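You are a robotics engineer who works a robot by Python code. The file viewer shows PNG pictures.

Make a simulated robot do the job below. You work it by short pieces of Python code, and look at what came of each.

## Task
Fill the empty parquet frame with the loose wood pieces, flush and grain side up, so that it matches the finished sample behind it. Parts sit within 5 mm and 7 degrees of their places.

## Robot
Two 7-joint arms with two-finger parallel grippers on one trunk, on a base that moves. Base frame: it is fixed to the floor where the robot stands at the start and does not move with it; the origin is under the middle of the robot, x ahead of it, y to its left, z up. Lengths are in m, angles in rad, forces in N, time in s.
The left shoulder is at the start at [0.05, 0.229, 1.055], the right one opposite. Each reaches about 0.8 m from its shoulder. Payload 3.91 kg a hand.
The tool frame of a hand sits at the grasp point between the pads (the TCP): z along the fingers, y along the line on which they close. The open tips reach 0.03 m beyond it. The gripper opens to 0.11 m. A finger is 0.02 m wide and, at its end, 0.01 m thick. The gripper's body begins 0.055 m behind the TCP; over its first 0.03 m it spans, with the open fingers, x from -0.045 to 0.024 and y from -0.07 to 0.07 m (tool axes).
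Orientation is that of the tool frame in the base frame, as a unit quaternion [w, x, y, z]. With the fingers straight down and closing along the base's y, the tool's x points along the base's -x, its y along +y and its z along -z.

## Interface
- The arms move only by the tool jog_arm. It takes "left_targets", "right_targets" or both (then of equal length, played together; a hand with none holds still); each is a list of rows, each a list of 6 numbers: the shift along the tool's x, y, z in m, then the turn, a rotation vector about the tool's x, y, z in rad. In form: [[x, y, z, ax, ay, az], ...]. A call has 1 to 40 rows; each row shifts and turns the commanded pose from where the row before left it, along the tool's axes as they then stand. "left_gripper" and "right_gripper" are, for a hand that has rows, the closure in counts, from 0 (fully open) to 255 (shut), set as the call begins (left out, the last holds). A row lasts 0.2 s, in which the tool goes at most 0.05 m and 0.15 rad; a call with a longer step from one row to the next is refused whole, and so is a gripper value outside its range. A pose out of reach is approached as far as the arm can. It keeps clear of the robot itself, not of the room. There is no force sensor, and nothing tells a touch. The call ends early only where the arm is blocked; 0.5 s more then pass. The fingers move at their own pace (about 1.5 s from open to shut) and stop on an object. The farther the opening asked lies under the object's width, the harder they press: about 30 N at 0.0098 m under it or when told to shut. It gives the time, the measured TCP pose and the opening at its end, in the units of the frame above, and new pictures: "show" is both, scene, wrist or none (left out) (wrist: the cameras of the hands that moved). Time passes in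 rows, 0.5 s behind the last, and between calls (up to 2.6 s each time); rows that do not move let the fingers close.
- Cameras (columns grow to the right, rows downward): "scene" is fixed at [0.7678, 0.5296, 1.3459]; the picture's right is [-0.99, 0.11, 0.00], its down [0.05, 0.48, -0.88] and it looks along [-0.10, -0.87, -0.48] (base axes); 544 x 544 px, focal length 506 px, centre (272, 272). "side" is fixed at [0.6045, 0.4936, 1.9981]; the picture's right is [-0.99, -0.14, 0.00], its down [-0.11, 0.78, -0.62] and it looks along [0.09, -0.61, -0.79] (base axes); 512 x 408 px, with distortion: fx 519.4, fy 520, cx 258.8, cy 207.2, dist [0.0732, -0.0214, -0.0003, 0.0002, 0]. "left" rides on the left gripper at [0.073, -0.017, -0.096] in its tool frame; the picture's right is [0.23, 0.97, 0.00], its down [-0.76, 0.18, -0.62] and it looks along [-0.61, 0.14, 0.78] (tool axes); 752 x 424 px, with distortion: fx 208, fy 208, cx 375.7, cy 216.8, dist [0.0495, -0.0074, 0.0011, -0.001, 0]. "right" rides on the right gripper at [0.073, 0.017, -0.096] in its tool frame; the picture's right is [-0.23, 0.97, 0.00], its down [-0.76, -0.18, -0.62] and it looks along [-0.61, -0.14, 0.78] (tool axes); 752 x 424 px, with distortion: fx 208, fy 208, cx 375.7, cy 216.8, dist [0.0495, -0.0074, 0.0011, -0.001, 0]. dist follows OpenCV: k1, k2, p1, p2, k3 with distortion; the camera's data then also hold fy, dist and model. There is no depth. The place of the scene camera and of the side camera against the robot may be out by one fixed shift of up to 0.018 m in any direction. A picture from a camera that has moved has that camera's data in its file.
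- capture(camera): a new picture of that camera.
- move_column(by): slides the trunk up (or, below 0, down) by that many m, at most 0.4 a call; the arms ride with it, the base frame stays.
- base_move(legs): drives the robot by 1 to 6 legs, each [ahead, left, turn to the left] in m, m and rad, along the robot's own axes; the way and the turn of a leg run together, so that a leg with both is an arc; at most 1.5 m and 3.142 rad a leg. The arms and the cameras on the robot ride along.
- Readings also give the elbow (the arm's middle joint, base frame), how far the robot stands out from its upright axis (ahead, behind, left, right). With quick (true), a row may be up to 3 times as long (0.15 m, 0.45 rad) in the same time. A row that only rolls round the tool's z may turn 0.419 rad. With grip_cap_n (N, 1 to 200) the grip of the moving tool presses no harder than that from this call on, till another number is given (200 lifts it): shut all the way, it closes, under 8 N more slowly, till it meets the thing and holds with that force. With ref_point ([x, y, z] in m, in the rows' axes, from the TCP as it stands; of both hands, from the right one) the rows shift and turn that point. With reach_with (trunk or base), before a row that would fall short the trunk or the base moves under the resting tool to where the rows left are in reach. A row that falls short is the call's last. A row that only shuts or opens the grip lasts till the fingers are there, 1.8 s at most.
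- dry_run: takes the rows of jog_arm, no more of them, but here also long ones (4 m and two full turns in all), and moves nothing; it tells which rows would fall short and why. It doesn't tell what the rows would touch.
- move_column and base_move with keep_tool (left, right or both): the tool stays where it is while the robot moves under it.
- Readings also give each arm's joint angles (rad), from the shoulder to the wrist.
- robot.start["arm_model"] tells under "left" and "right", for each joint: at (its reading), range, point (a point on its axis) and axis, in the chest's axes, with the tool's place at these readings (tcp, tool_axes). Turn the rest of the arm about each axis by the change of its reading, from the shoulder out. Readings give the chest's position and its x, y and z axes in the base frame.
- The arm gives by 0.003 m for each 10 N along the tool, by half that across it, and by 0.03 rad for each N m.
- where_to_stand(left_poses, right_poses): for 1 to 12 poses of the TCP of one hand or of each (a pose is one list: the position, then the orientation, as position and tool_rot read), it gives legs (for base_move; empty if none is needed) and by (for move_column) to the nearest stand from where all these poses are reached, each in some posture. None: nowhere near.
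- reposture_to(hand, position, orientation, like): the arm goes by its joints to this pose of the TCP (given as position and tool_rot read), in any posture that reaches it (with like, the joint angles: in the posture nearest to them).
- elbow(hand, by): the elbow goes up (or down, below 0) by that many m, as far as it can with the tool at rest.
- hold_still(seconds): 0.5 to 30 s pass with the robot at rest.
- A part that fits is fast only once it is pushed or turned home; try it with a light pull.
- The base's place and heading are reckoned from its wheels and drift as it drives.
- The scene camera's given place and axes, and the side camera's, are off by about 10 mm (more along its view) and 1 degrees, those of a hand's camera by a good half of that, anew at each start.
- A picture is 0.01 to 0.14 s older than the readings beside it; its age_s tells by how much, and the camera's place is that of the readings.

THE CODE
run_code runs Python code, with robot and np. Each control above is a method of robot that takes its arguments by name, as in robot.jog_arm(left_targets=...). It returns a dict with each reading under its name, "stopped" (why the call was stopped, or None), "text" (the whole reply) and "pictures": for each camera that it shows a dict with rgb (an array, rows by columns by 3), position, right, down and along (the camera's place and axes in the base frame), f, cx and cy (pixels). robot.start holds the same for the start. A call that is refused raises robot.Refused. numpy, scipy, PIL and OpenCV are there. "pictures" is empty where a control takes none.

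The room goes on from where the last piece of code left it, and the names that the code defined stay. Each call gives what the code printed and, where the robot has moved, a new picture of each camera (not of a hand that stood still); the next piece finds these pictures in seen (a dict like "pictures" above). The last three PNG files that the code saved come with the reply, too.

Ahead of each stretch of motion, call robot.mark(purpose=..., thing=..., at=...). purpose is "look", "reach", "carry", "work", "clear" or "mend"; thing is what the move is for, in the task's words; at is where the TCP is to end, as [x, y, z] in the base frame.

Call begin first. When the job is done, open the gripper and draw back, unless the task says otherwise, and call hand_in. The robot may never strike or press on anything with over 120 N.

Request:
begin()

```text
The code runs in /workdir/runs/start0.
time_s: 0.0
left_position: [0.4372, 0.1878, 1.0515]
left_tool_rot: [0.0, 0.0, 1.0, 0.0]
left_width: 0.1102
left_joint angles: [1.766, 0.705, -1.227, 1.705, 1.801, -2.011, 1.079]
left_elbow: [0.2928, 0.4133, 1.1096]
right_position: [0.3255, -0.1334, 1.0469]
right_tool_rot: [0.0, 0.0, 1.0, 0.0]
right_width: 0.1102
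right_joint angles: [1.714, 0.646, -1.07, 2.079, -1.152, 2.011, -1.585]
right_elbow: [0.3038, -0.4008, 1.1004]
trunk travel left (down, up): [-0.275, 0.228]
robot x, y, heading: [-0.003, -0.0016, 0.001]
stands out: [0.483, 0.295, 0.485, 0.471]
chest position: [0.0002, -0.0003, 1.0553]
chest axes: [[1.0, 0.0, 0.0], [0.0, 1.0, 0.0], [0.0, 0.0, 1.0]]
at 0 s; pictures: scene, right, left, side
```

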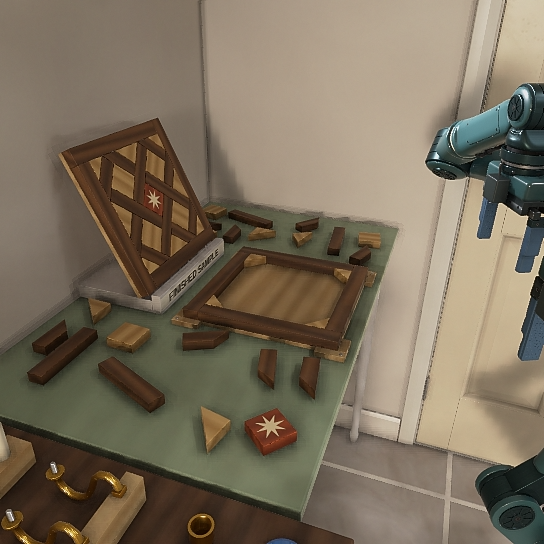

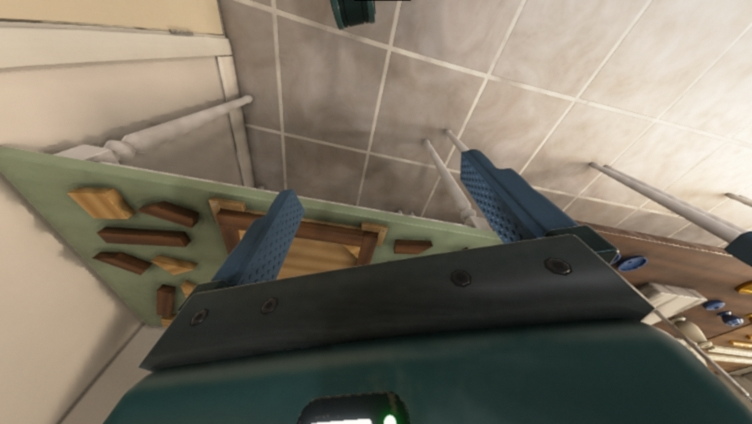

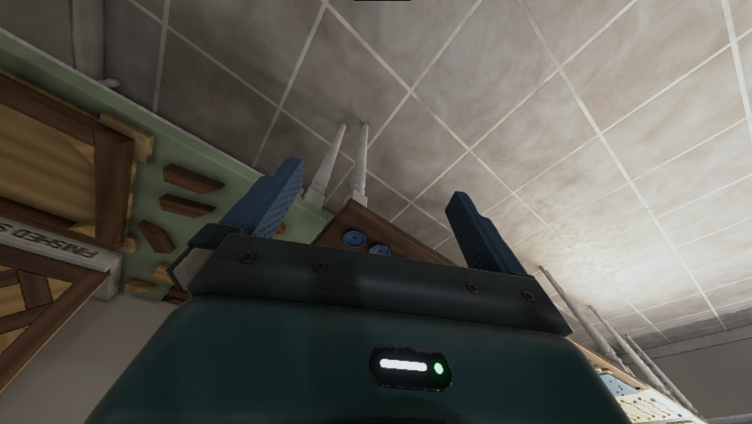

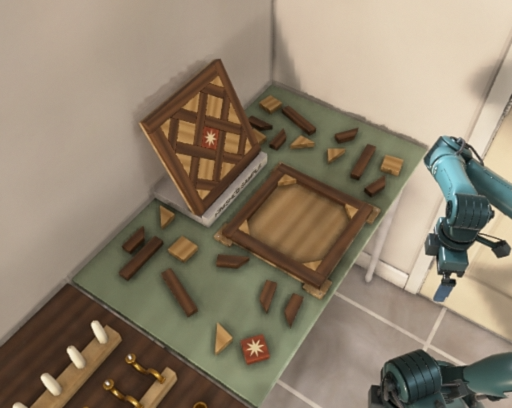

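```python
import numpy as np, cv2, json
from PIL import Image
S=robot.start
print(S.keys())
for k,v in S.items():
    if k not in('pictures','text'): print(k, v)
for c,p in S['pictures'].items():
    print(c,{k:(v if k!='rgb' else v.shape) for k,v in p.items()})
def save(img,name,box=None,s=3):
    im=Image.fromarray(np.asarray(img))
    if box: im=im.crop(box)
    im=im.resize((int(im.width*s),int(im.height*s)),Image.LANCZOS)
    im.save(name)
save(S['pictures']['scene']['rgb'],'a.png',(0,100,420,500),3)
save(S['pictures']['side']['rgb'],'b.png',(90,40,440,400),3.5)
```

```text
dict_keys(['stopped', 'text', 'time_s', 'left_position', 'left_tool_rot', 'left_width', 'left_joint angles', 'left_elbow', 'right_position', 'right_tool_rot', 'right_width', 'right_joint angles', 'right_elbow', 'trunk travel left (down, up)', 'robot x, y, heading', 'stands out', 'chest position', 'chest axes', 'pictures', 'arm_model'])
stopped None
time_s 0.0
left_position [0.4372, 0.1878, 1.0515]
left_tool_rot [0.0, 0.0, 1.0, 0.0]
left_width 0.1102
left_joint angles [1.766, 0.705, -1.227, 1.705, 1.801, -2.011, 1.079]
left_elbow [0.2928, 0.4133, 1.1096]
right_position [0.3255, -0.1334, 1.0469]
right_tool_rot [0.0, 0.0, 1.0, 0.0]
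right_width 0.1102
right_joint angles [1.714, 0.646, -1.07, 2.079, -1.152, 2.011, -1.585]
right_elbow [0.3038, -0.4008, 1.1004]
trunk travel left (down, up) [-0.275, 0.228]
robot x, y, heading [-0.003, -0.0016, 0.001]
stands out [0.483, 0.295, 0.485, 0.471]
chest position [0.0002, -0.0003, 1.0553]
chest axes [[1.0, 0.0, 0.0], [0.0, 1.0, 0.0], [0.0, 0.0, 1.0]]
arm_model {'left': {'at': [1.76592, 0.70459, -1.22662, 1.70431, 1.80153, -2.0101, 1.07879], 'range': [[-1.15192, 2.96706], [-0.40143, 2.56563], [-2.56563, 2.56563], [0.03491, 2.51327], [-2.86234, 2.86234], [-2.00713, 2.00713], [-3.00197, 3.00197]], 'point': [[0.05, 0.1646, 0.0], [0.05, 0.229, 0.0], [0.1195, 0.2892, 0.0137], [0.2924, 0.4154, 0.0548], [0.3497, 0.3498, 0.0997], [0.4371, 0.1872, 0.1865], [0.4371, 0.1872, 0.1315]], 'axis': [[0.0, -1.0, 0.0], [-0.1939, 0.0, 0.981], [-0.7474, -0.6477, -0.1477], [0.3969, -0.2571, -0.8811], [-0.4284, 0.7971, -0.4255], [-0.881, -0.4731, 0.0007], [0.0005, 0.0006, 1.0]], 'slides': [False, False, False, False, False, False, False], 'tcp': [0.437, 0.1871, -0.0035], 'tool_axes': [[-1.0, -0.0008, 0.0005], [-0.0008, 1.0, -0.0006], [-0.0005, -0.0006, -1.0]]}, 'right': {'at': [1.71461, 0.64542, -1.07076, 2.07816, -1.15262, 2.00992, -1.58406], 'range': [[-1.15192, 2.96706], [-0.40143, 2.56563], [-2.56563, 2.56563], [0.03491, 2.51327], [-2.86234, 2.86234], [-2.00713, 2.00713], [-3.00197, 3.00197]], 'point': [[0.05, -0.1646, 0.0], [0.05, -0.229, 0.0], [0.1235, -0.2849, 0.0106], [0.3042, -0.4014, 0.0465], [0.3236, -0.3183, 0.0946], [0.3261, -0.1336, 0.1814], [0.3261, -0.1336, 0.1264]], 'axis': [[0.0, -1.0, 0.0], [0.1432, 0.0, -0.9897], [0.7906, -0.6015, 0.1144], [-0.4111, -0.383, 0.8272], [0.0124, 0.905, 0.4252], [-0.9999, 0.0136, 0.0002], [-0.0002, 0.0, -1.0]], 'slides': [False, False, False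, False, False, False, False], 'tcp': [0.3261, -0.1336, -0.0086], 'tool_axes': [[-1.0, 0.0003, 0.0002], [0.0003, 1.0, 0.0], [-0.0002, 0.0, -1.0]]}}
scene {'position': array([0.7678, 0.5296, 1.3459]), 'right': array([-0.9934,  0.1147,  0.    ]), 'down': array([ 0.0549,  0.4753, -0.8781]), 'along': array([-0.1007, -0.8723, -0.4784]), 'f': 505.7, 'cx': 272.0, 'cy': 272.0, 'age_s': 0.038, 'rgb': (544, 544, 3)}
right {'position': array([ 0.2533, -0.1156,  1.1422]), 'right': array([2.268e-01, 9.740e-01, 2.000e-04]), 'down': array([ 0.7621, -0.1776,  0.6227]), 'along': array([ 0.6065, -0.1412, -0.7825]), 'f': 208.0, 'cx': 375.7, 'cy': 216.8, 'fy': 208.0, 'dist': array([ 0.0495, -0.0074,  0.0011, -0.001 ,  0.    ]), 'model': 'radial', 'age_s': 0.031, 'rgb': (424, 752, 3)}
left {'position': array([0.3639, 0.1689, 1.1473]), 'right': array([-0.228 ,  0.9737,  0.002 ]), 'down': array([0.7624, 0.1773, 0.6224]), 'along': array([ 0.6056,  0.1434, -0.7828]), 'f': 208.0, 'cx': 375.7, 'cy': 216.8, 'fy': 208.0, 'dist': array([ 0.0495, -0.0074,  0.0011, -0.001 ,  0.    ]), 'model': 'radial', 'age_s': 0.05, 'rgb': (424, 752, 3)}
side {'position': array([0.6045, 0.4936, 1.9981]), 'right': array([-0.9903, -0.1388,  0.    ]), 'down': array([-0.1091,  0.7787, -0.6178]), 'along': array([ 0.0857, -0.6118, -0.7864]), 'f': 519.4, 'cx': 258.8, 'cy': 207.2, 'fy': 520.0, 'dist': array([ 0.0732, -0.0214, -0.0003,  0.0002,  0.    ]), 'model': 'radial', 'age_s': 0.043, 'rgb': (408, 512, 3)}
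at 0 s; pictures: a.png, b.png
```

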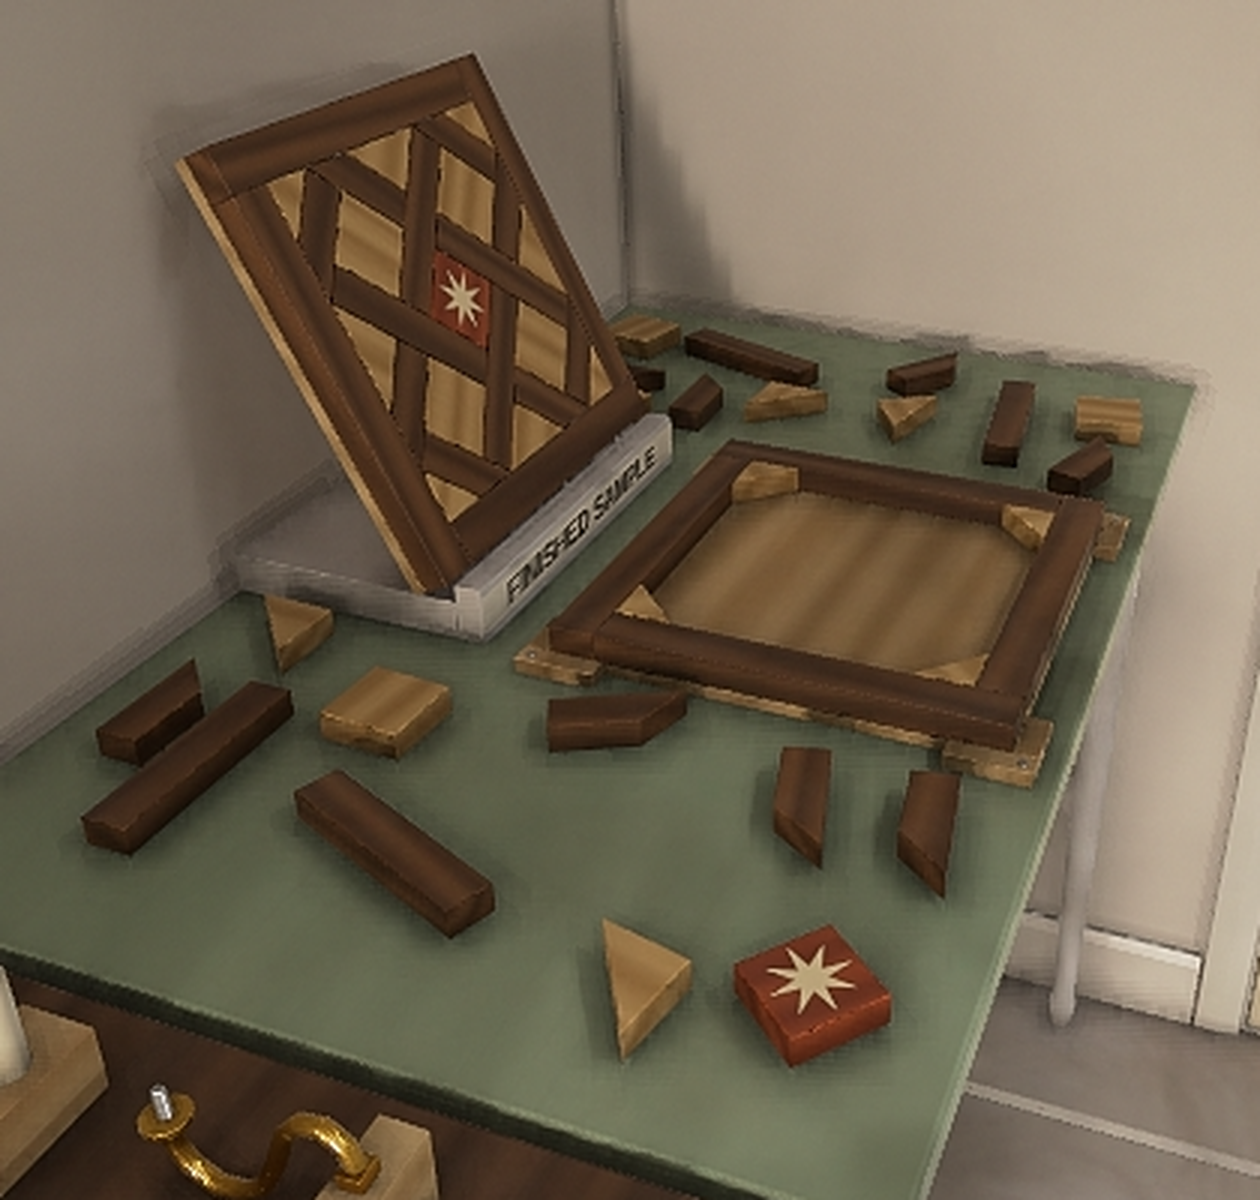

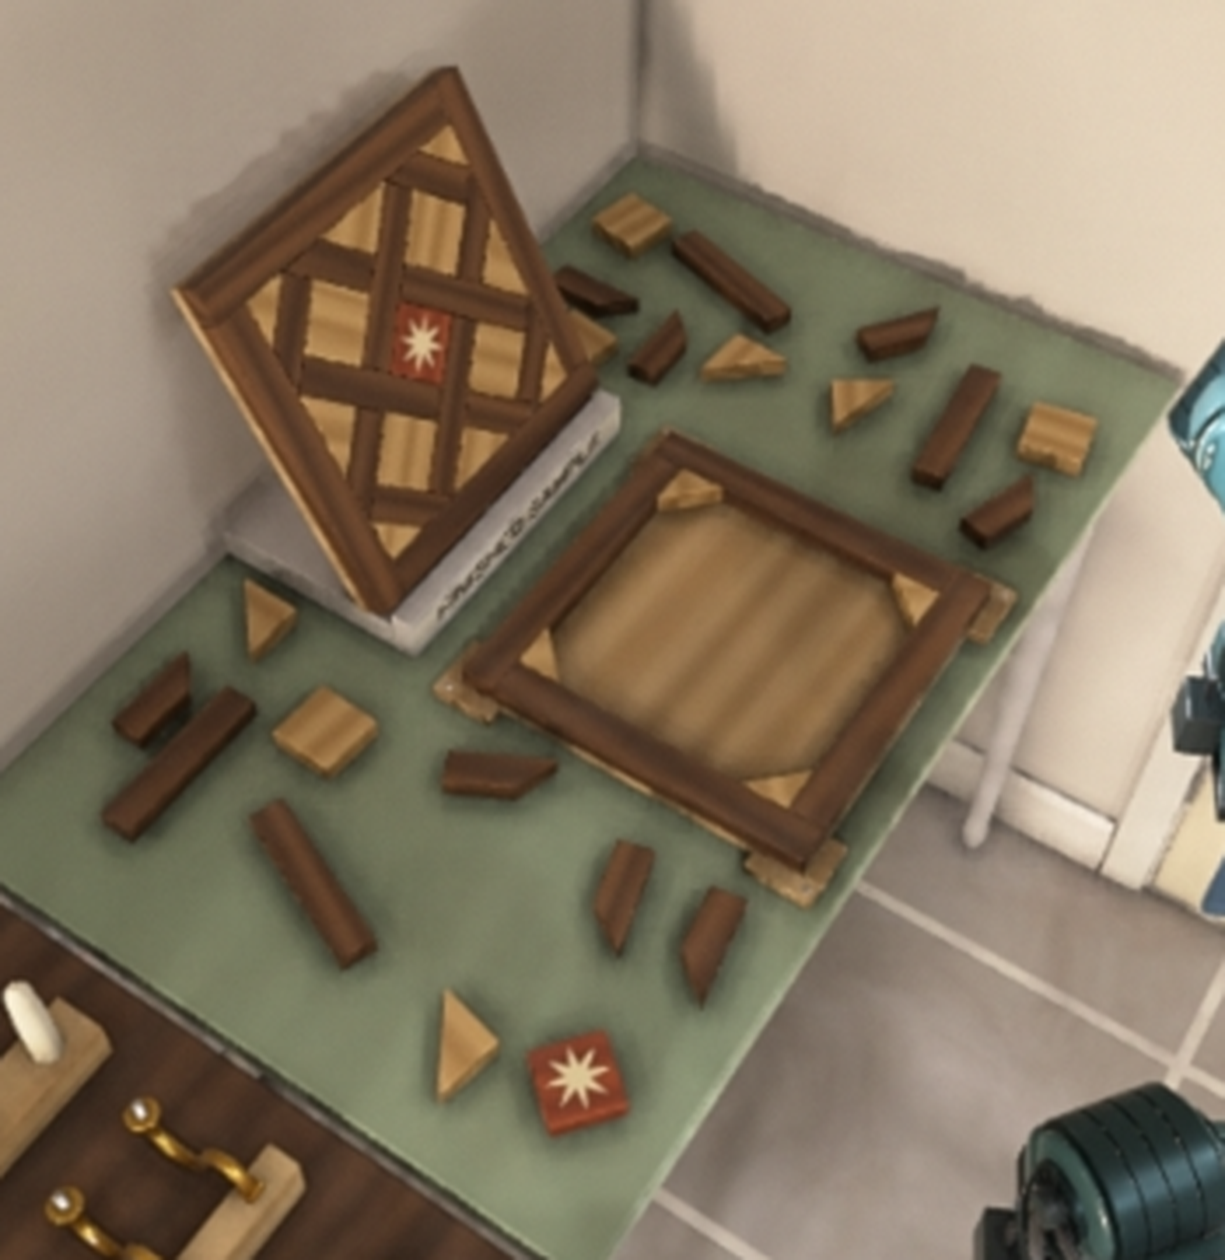

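```python
P0=S['pictures']
def zoom(img,name,box,s,grid=10):
    im=Image.fromarray(np.asarray(img)).crop(box)
    im=im.resize((int(im.width*s),int(im.height*s)),Image.BICUBIC)
    a=np.array(im)
    if grid:
        for x in range((box[0]//grid+1)*grid,box[2],grid):
            X=int((x-box[0]+0.5)*s); cv2.line(a,(X,0),(X,8),(255,255,0),1)
            if x%(2*grid)==0: cv2.putText(a,str(x),(X-12,20),0,0.4,(255,255,0),1)
        for y in range((box[1]//grid+1)*grid,box[3],grid):
            Y=int((y-box[1]+0.5)*s); cv2.line(a,(0,Y),(8,Y),(255,255,0),1)
            if y%(2*grid)==0: cv2.putText(a,str(y),(10,Y+4),0,0.4,(255,255,0),1)
    Image.fromarray(a).save(name)
zoom(P0['scene']['rgb'],'a.png',(50,110,240,320),6)
zoom(P0['scene']['rgb'],'b.png',(160,190,410,380),5)
zoom(P0['side']['rgb'],'c.png',(130,50,280,230),7)
```

```text
at 0 s; pictures: a.png, b.png, c.png
```

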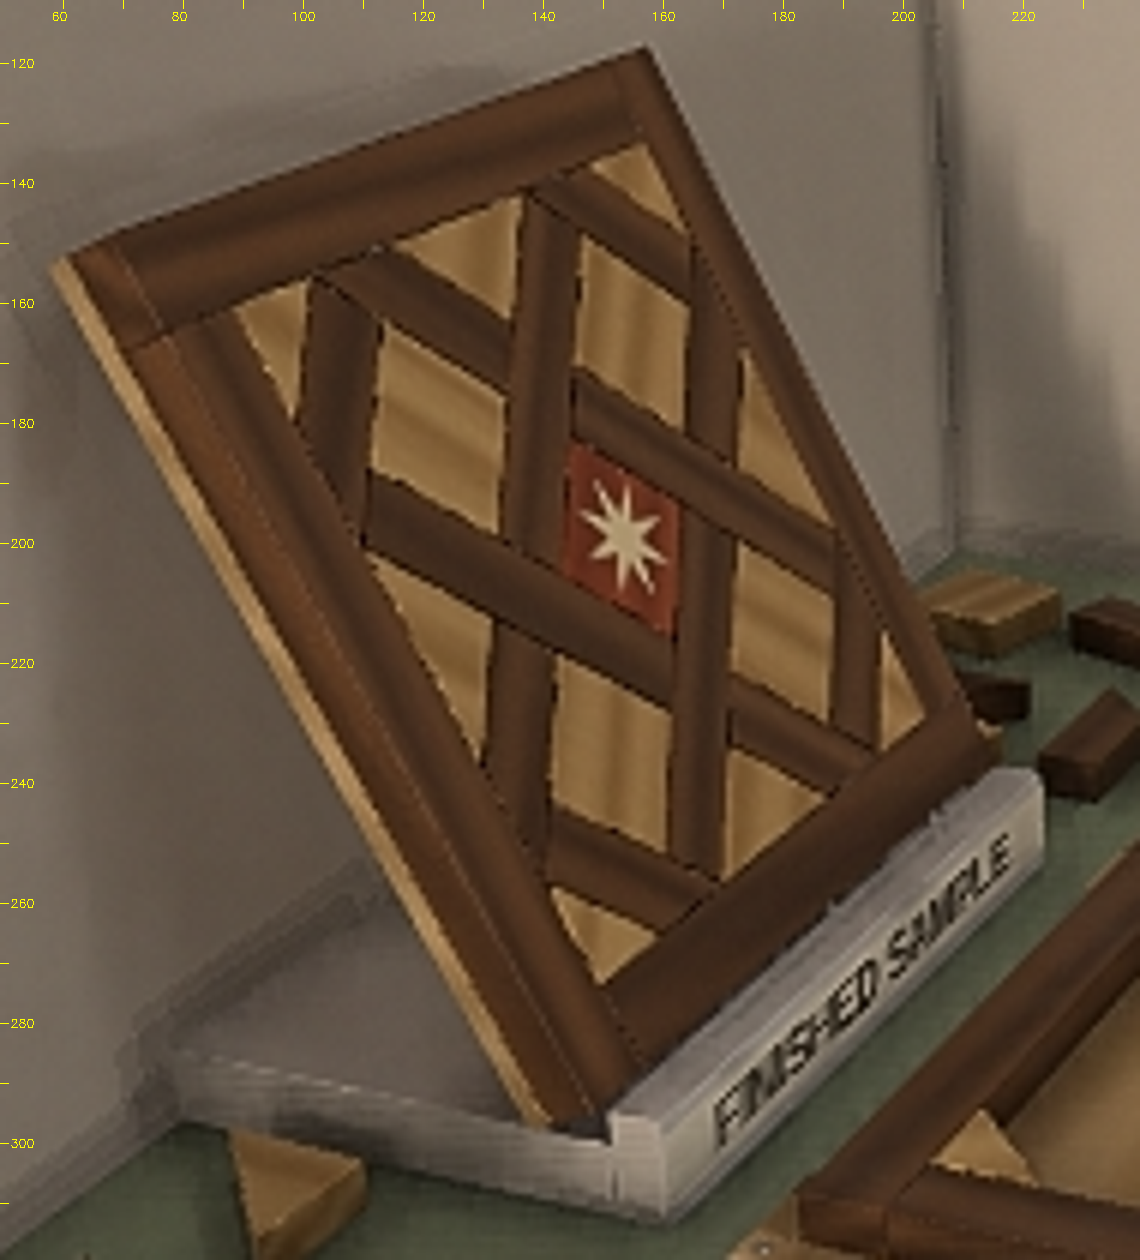

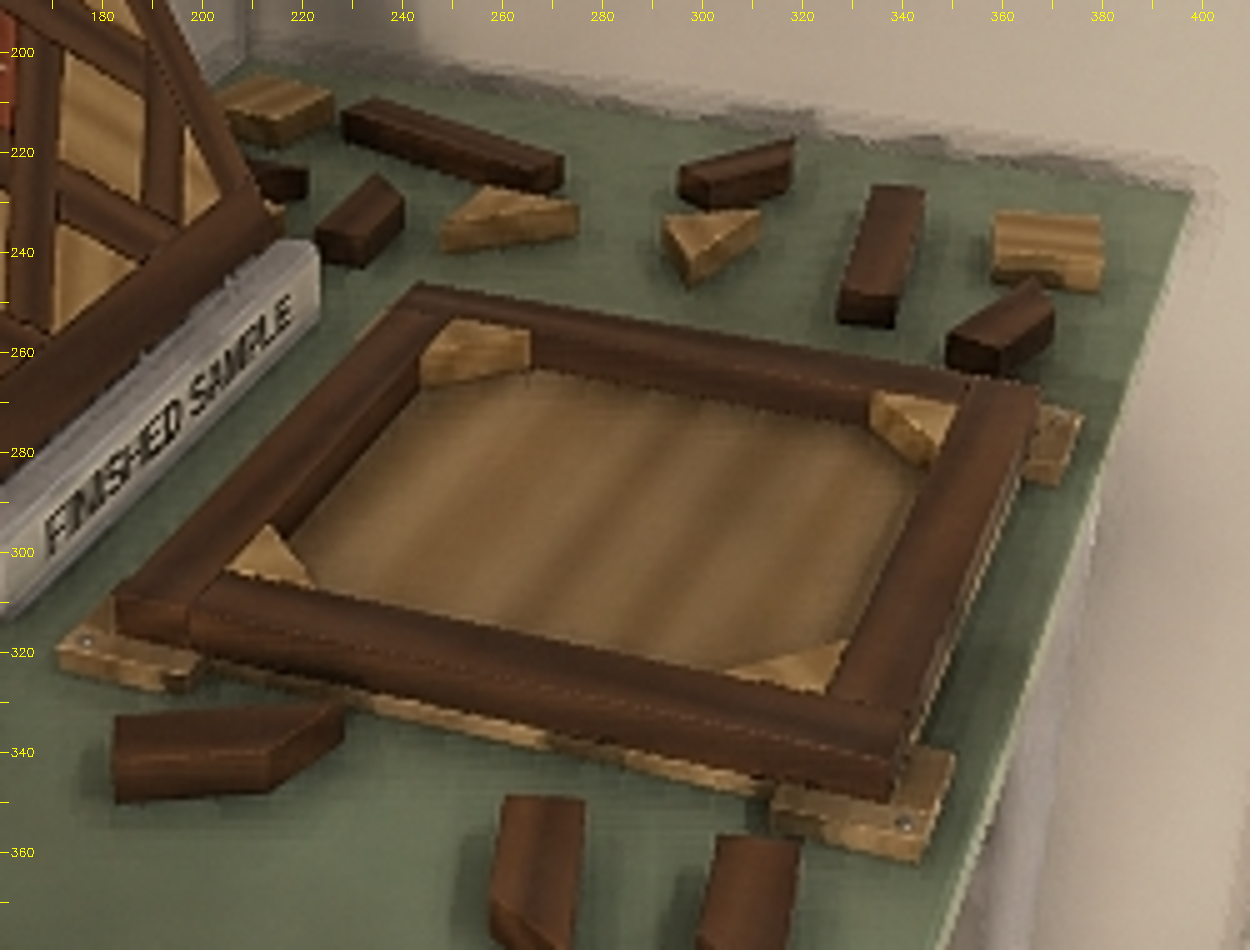

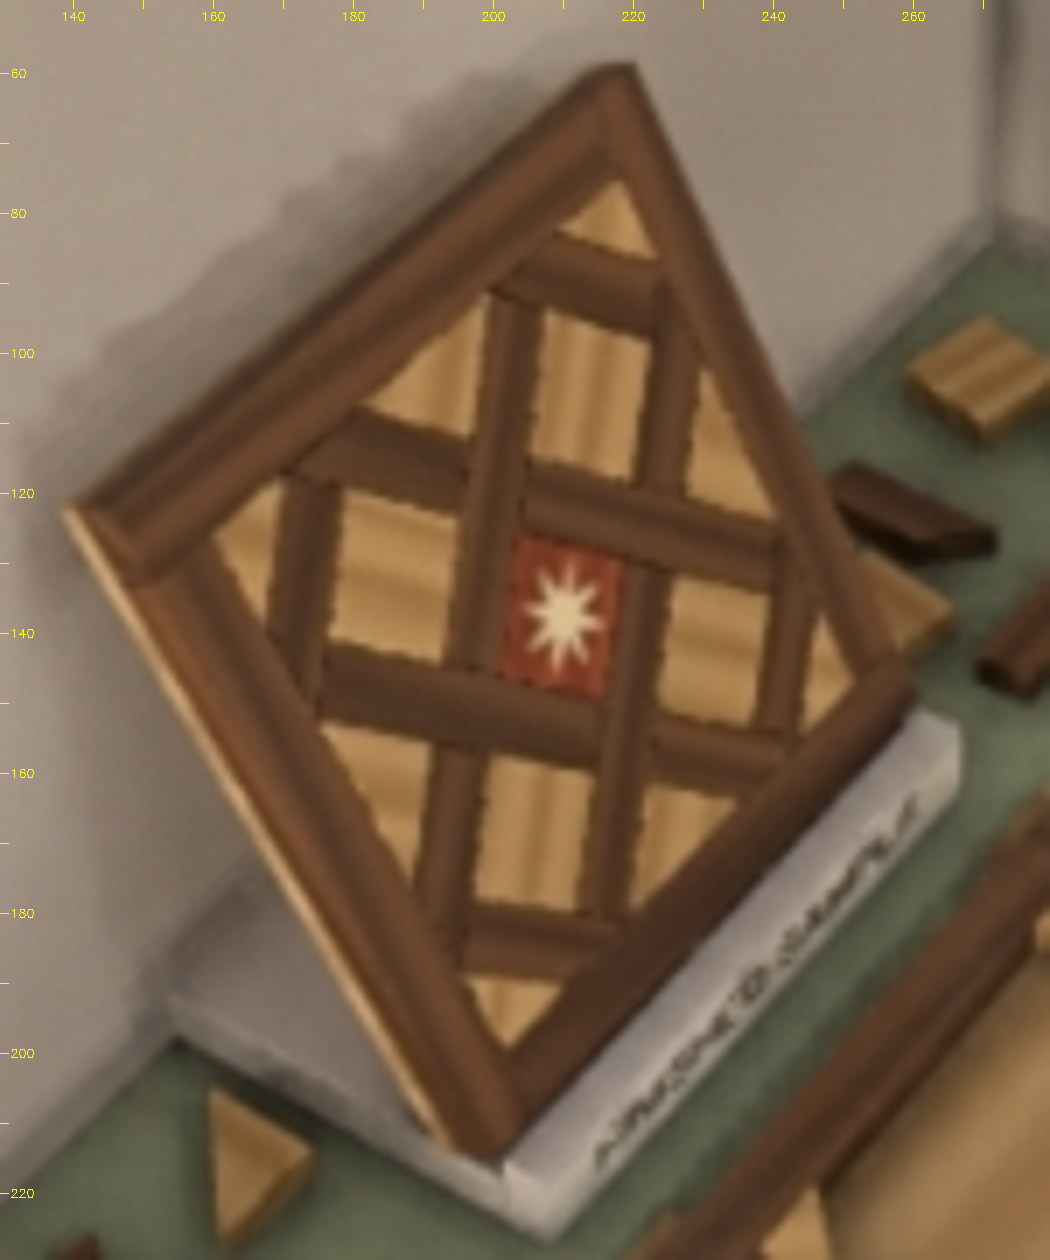

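```python
from scipy.spatial.transform import Rotation as Rot
from scipy.optimize import least_squares
def camK(p):
    return np.array([[p['f'],0,p['cx']],[0,p.get('fy',p['f']),p['cy']],[0,0,1.]]), np.array(p.get('dist',np.zeros(5)),float)
def camR(p):
    R=np.array([p['right'],p['down'],p['along']],float)
    U,_,Vt=np.linalg.svd(R); return U@Vt   # world->cam
def proj(p,X):
    X=np.atleast_2d(np.asarray(X,float)); K,d=camK(p)
    Y=(X-p['position'])@camR(p).T
    x=Y[:,0]/Y[:,2]; y=Y[:,1]/Y[:,2]; r2=x*x+y*y
    k=1+d[0]*r2+d[1]*r2*r2+d[4]*r2**3
    xd=x*k+2*d[2]*x*y+d[3]*(r2+2*x*x); yd=y*k+d[2]*(r2+2*y*y)+2*d[3]*x*y
    return np.stack([K[0,0]*xd+K[0,2],K[1,1]*yd+K[1,2]],1)
def ray(p,uv):
    K,d=camK(p); uv=np.atleast_2d(np.asarray(uv,float))
    n=cv2.undistortPointsIter(uv.reshape(-1,1,2),K,d,None,None,(3,100,1e-10)).reshape(-1,2)
    v=np.c_[n,np.ones(len(n))]@camR(p)
    return v/np.linalg.norm(v,axis=1,keepdims=True)
def onz(p,uv,z):
    v=ray(p,uv); t=(z-p['position'][2])/v[:,2]
    return p['position']+v*t[:,None]
def tri(obs):
    A=np.zeros((3,3));b=np.zeros(3)
    for p,uv in obs:
        v=ray(p,uv)[0];M=np.eye(3)-np.outer(v,v);A+=M;b+=M@p['position']
    X=np.linalg.solve(A,b)
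    return X,[np.round(proj(p,X)[0]-uv,1) for p,uv in obs]
def rect(p,uv4,N=700,m=110):
    v=ray(p,uv4)@camR(p).T; n=v[:,:2]/v[:,2:]
    H=cv2.getPerspectiveTransform(np.float32([[m,m],[m+N,m],[m+N,m+N],[m,m+N]]),np.float32(n))
    g=np.stack(np.meshgrid(np.arange(N+2*m),np.arange(N+2*m)),-1).reshape(-1,2)
    q=np.c_[g,np.ones(len(g))]@H.T; q=q/q[:,2:]
    uv=proj(p,p['position']+q@camR(p)).reshape(N+2*m,N+2*m,2).astype(np.float32)
    return cv2.remap(p['rgb'],uv[...,0],uv[...,1],cv2.INTER_CUBIC)
def zc(box,s,pts): return np.array(pts,float)/s-0.5+np.array(box[:2])
sa=zc((50,110),6,[(232,308),(645,142),(926,712),(603,985)])
sb=zc((130,50),7,[(210,535),(619,177),(854,683),(510,1049)])
A=rect(P0['scene'],sa);B=rect(P0['side'],sb)
Image.fromarray(np.clip(np.hstack([A,B])*1.5,0,255).astype(np.uint8)).save('a.png')
Xs=[]
for a,b in zip(sa,sb):
    X,e=tri([(P0['scene'],a),(P0['side'],b)]);Xs.append(X);print(X.round(4),e)
print([np.linalg.norm(Xs[i]-Xs[i-1]).round(4) for i in range(4)])
zoom(P0['side']['rgb'],'c.png',(205,150,395,310),6)
```

```text
[ 1.0031 -0.4591  1.0678] [array([3.2, 0.4]), array([-2.3, -0.3])]
[ 0.8935 -0.6931  1.0627] [array([2.3, 0.4]), array([-1.8, -0.5])]
[ 0.7957 -0.6483  0.8337] [array([3.3, 0.6]), array([-2.6, -0.8])]
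[ 0.9053 -0.4169  0.837 ] [array([4.5, 0.5]), array([-3.2, -0.7])]
[np.float64(0.2542), np.float64(0.2584), np.float64(0.253), np.float64(0.2561)]
at 0 s; pictures: a.png, c.png
```

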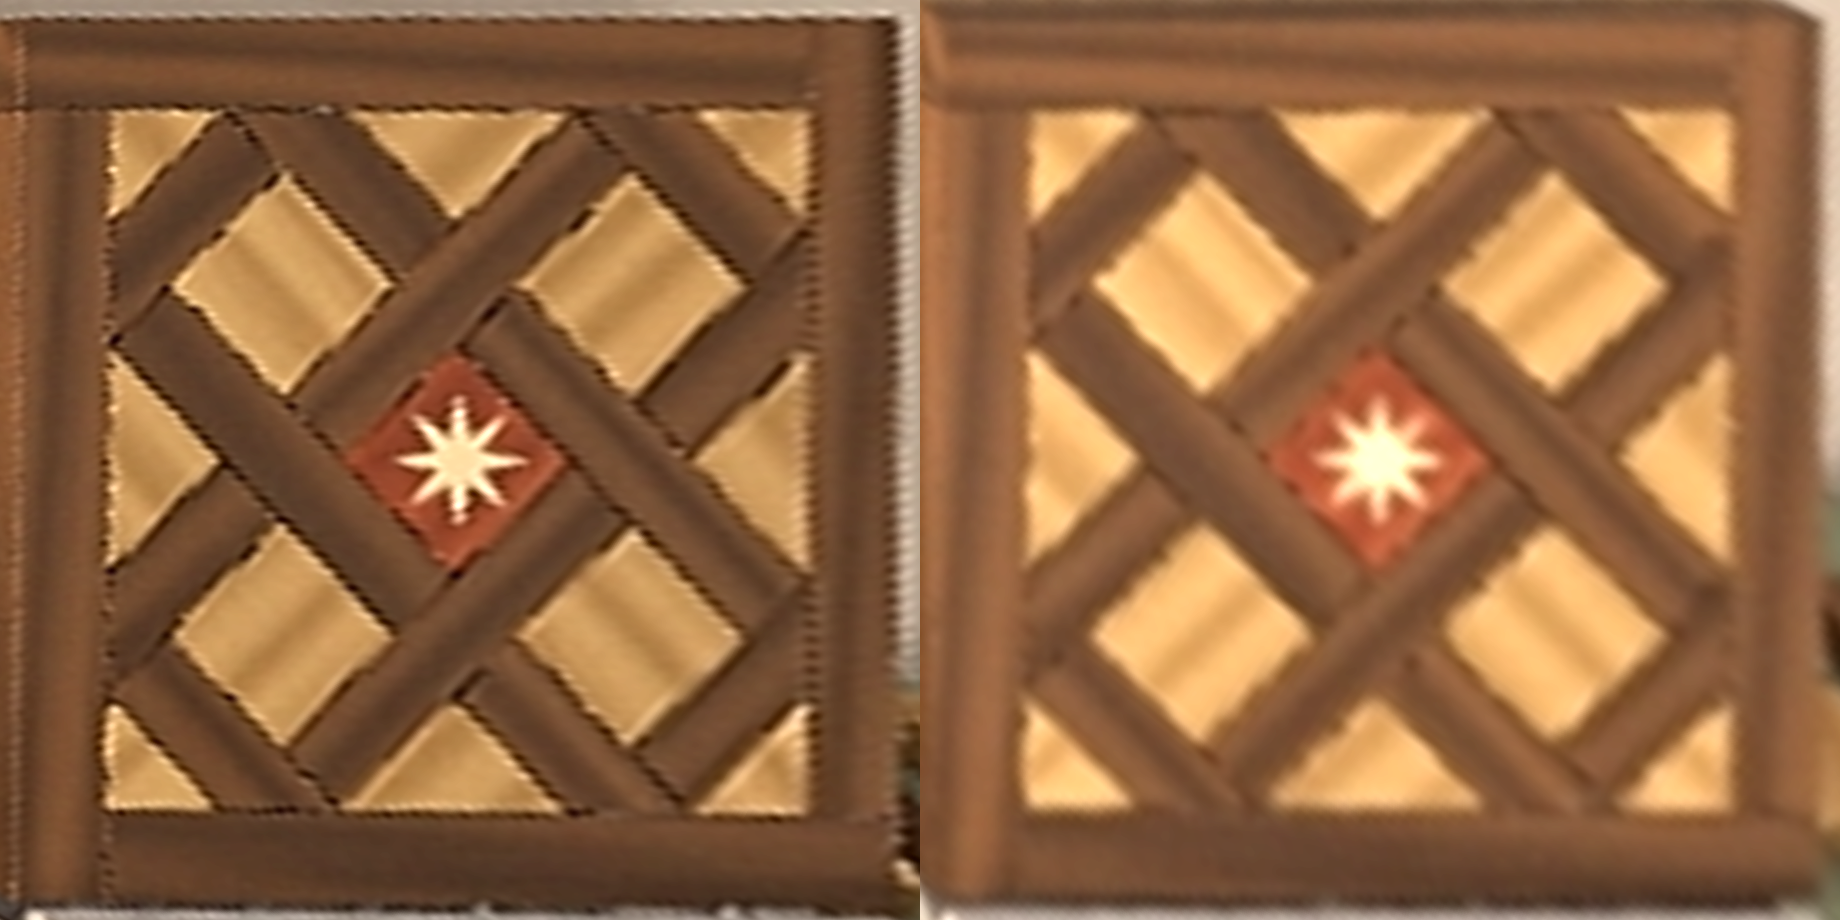

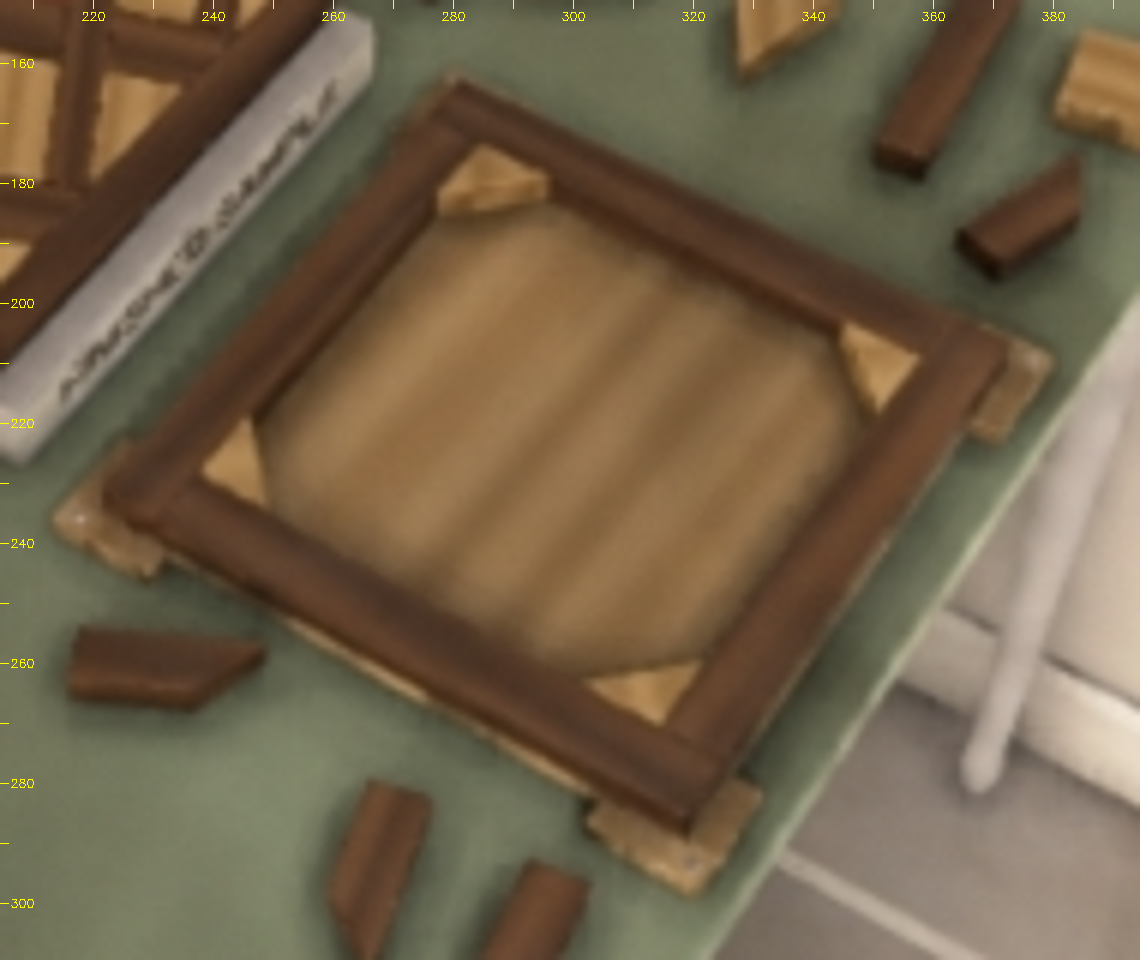

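```python
# frame inner corners (top), order: far-left, far-right, near-right, near-left
fa=zc((160,190),5,[(226,571),(453,319),(960,402),(826,692)])
fb=zc((205,150),6,[(201,470),(481,143),(920,357),(663,724)])
Fs=[]
for a,b in zip(fa,fb):
    X,e=tri([(P0['scene'],a),(P0['side'],b)]);Fs.append(X);print(X.round(4),e)
Fs=np.array(Fs)
print([np.linalg.norm(Fs[i]-Fs[i-1]).round(4) for i in range(4)],Fs.mean(0))
d=(Fs[0]-Fs[3])+(Fs[1]-Fs[2]); print(np.degrees(np.arctan2(d[1],d[0])))
zoom(P0['right']['rgb'],'a.png',(0,120,450,340),3)
zoom(P0['left']['rgb'],'b.png',(0,40,330,340),4)
```

```text
[ 0.7953 -0.3704  0.7837] [array([4.5, 0.8]), array([-3.1, -1. ])]
[ 0.6839 -0.6032  0.7789] [array([3.3, 0.7]), array([-2.5, -1. ])]
[ 0.4514 -0.4976  0.7733] [array([3.2, 0.9]), array([-2.3, -1.3])]
[ 0.5635 -0.2677  0.7741] [array([4.3, 1.3]), array([-2.8, -1.6])]
[np.float64(0.2537), np.float64(0.2581), np.float64(0.2554), np.float64(0.2558)] [ 0.62353258 -0.43473047  0.77748074]
-24.159641092672405
at 0 s; pictures: a.png, b.png
```

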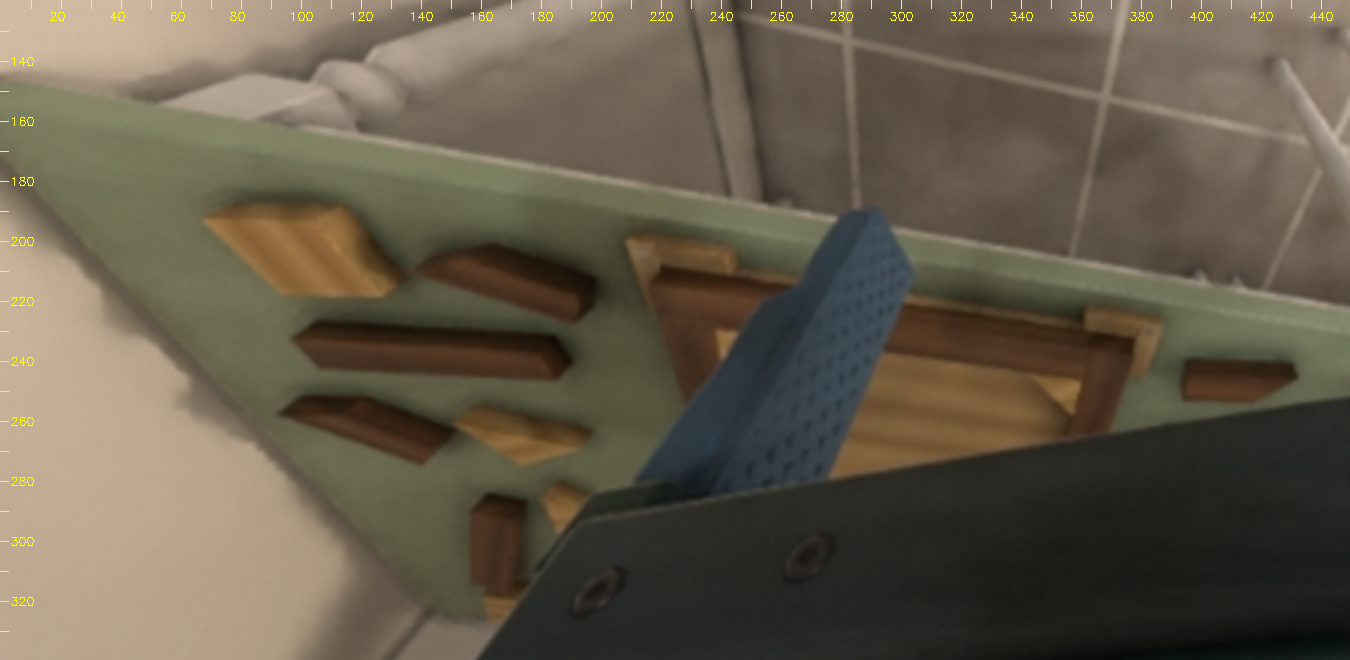

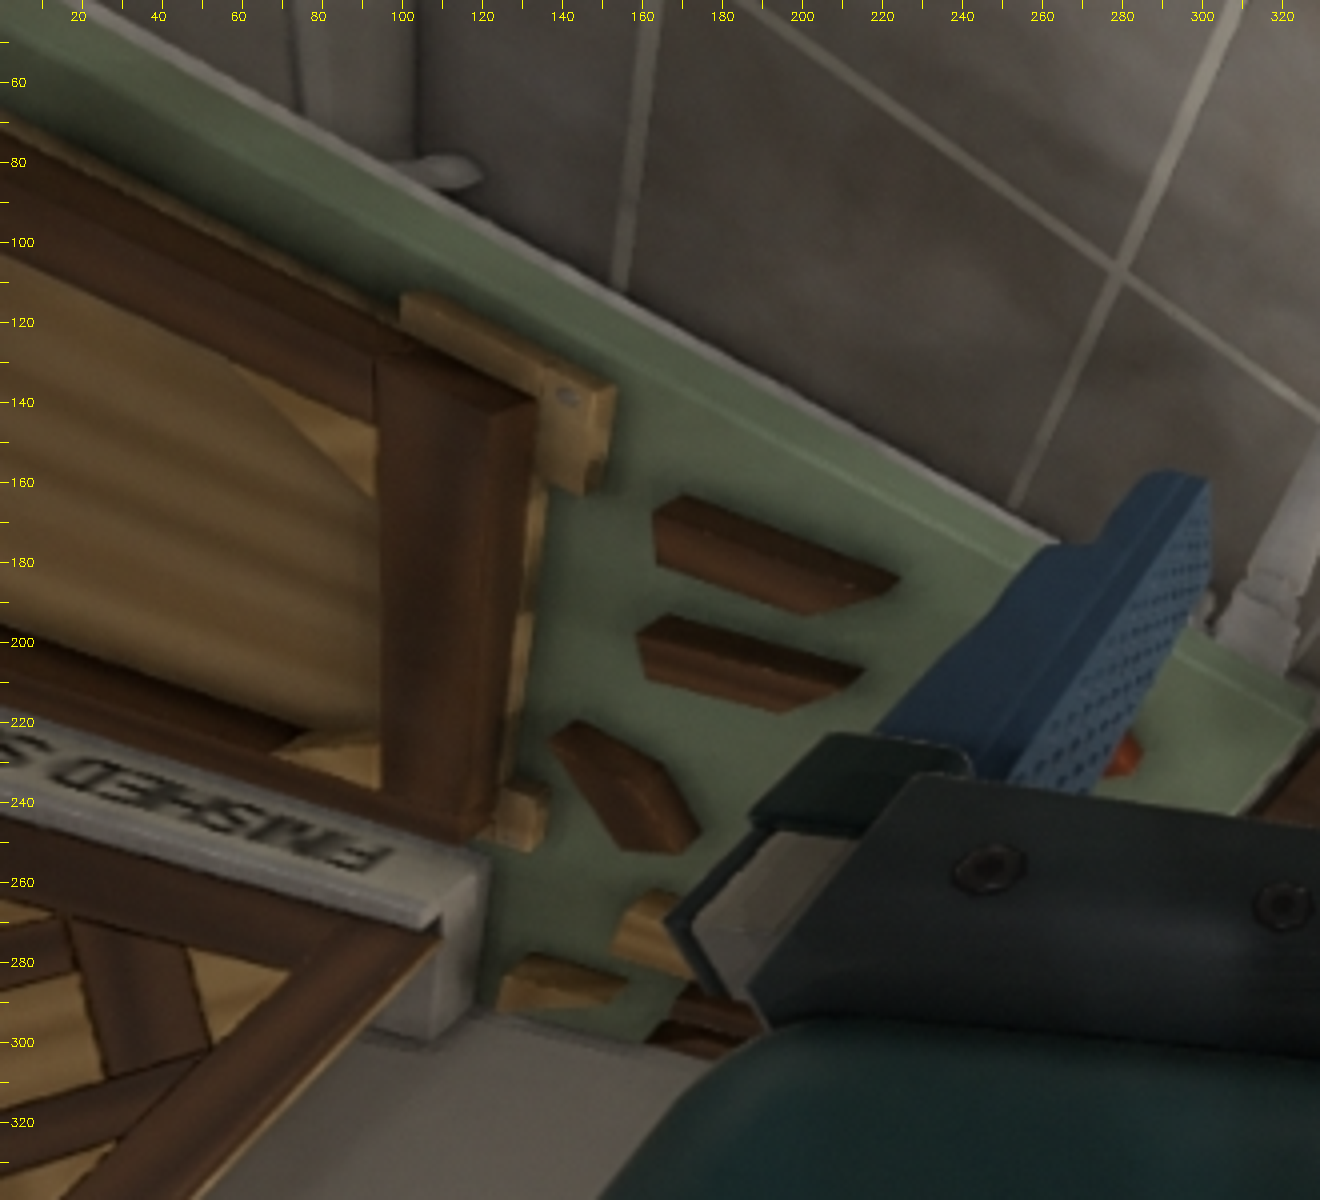

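```python
C0=np.array([0.6235,-0.4347]); th0=np.radians(-24.2)
def R2(a): return np.array([[np.cos(a),-np.sin(a)],[np.sin(a),np.cos(a)]])
def ortho(p,C,th,z,ur,vr,res=0.001,gain=1.4,grid=0.05):
    us=np.arange(ur[1],ur[0],-res); vs=np.arange(vr[1],vr[0],-res)
    V,U=np.meshgrid(vs,us)
    XY=np.stack([U.ravel(),V.ravel()],1)@R2(th).T+C
    X=np.c_[XY,np.full(len(XY),z)]
    uv=proj(p,X); Y=(X-p['position'])@camR(p).T
    bad=(Y[:,2]<0.01)|(np.hypot(Y[:,0],Y[:,1])>2.1*Y[:,2]); uv[bad]=-100
    uv=uv.reshape(len(us),len(vs),2).astype(np.float32)
    a=cv2.remap(p['rgb'],uv[...,0],uv[...,1],cv2.INTER_CUBIC)
    a=np.clip(a*gain,0,255).astype(np.uint8)
    if grid:
        for u in np.arange(np.ceil(ur[0]/grid)*grid,ur[1],grid):
            y=int(round((ur[1]-u)/res)); cv2.line(a,(0,y),(8,y),(255,255,0),1); cv2.putText(a,'%.2f'%u,(10,y+4),0,0.4,(255,255,0),1)
        for v in np.arange(np.ceil(vr[0]/grid)*grid,vr[1],grid):
            x=int(round((vr[1]-v)/res)); cv2.line(a,(x,0),(x,8),(255,255,0),1); cv2.putText(a,'%.2f'%v,(x-15,20),0,0.4,(255,255,0),1)
    return a
Image.fromarray(ortho(P0['side'],C0,th0,0.77,(-0.3,0.55),(-0.7,0.7),0.0008)).save('a.png')
Image.fromarray(ortho(P0['scene'],C0,th0,0.77,(-0.3,0.55),(-0.7,0.7),0.0008)).save('b.png')
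```

```text
at 0 s; pictures: a.png, b.png
```

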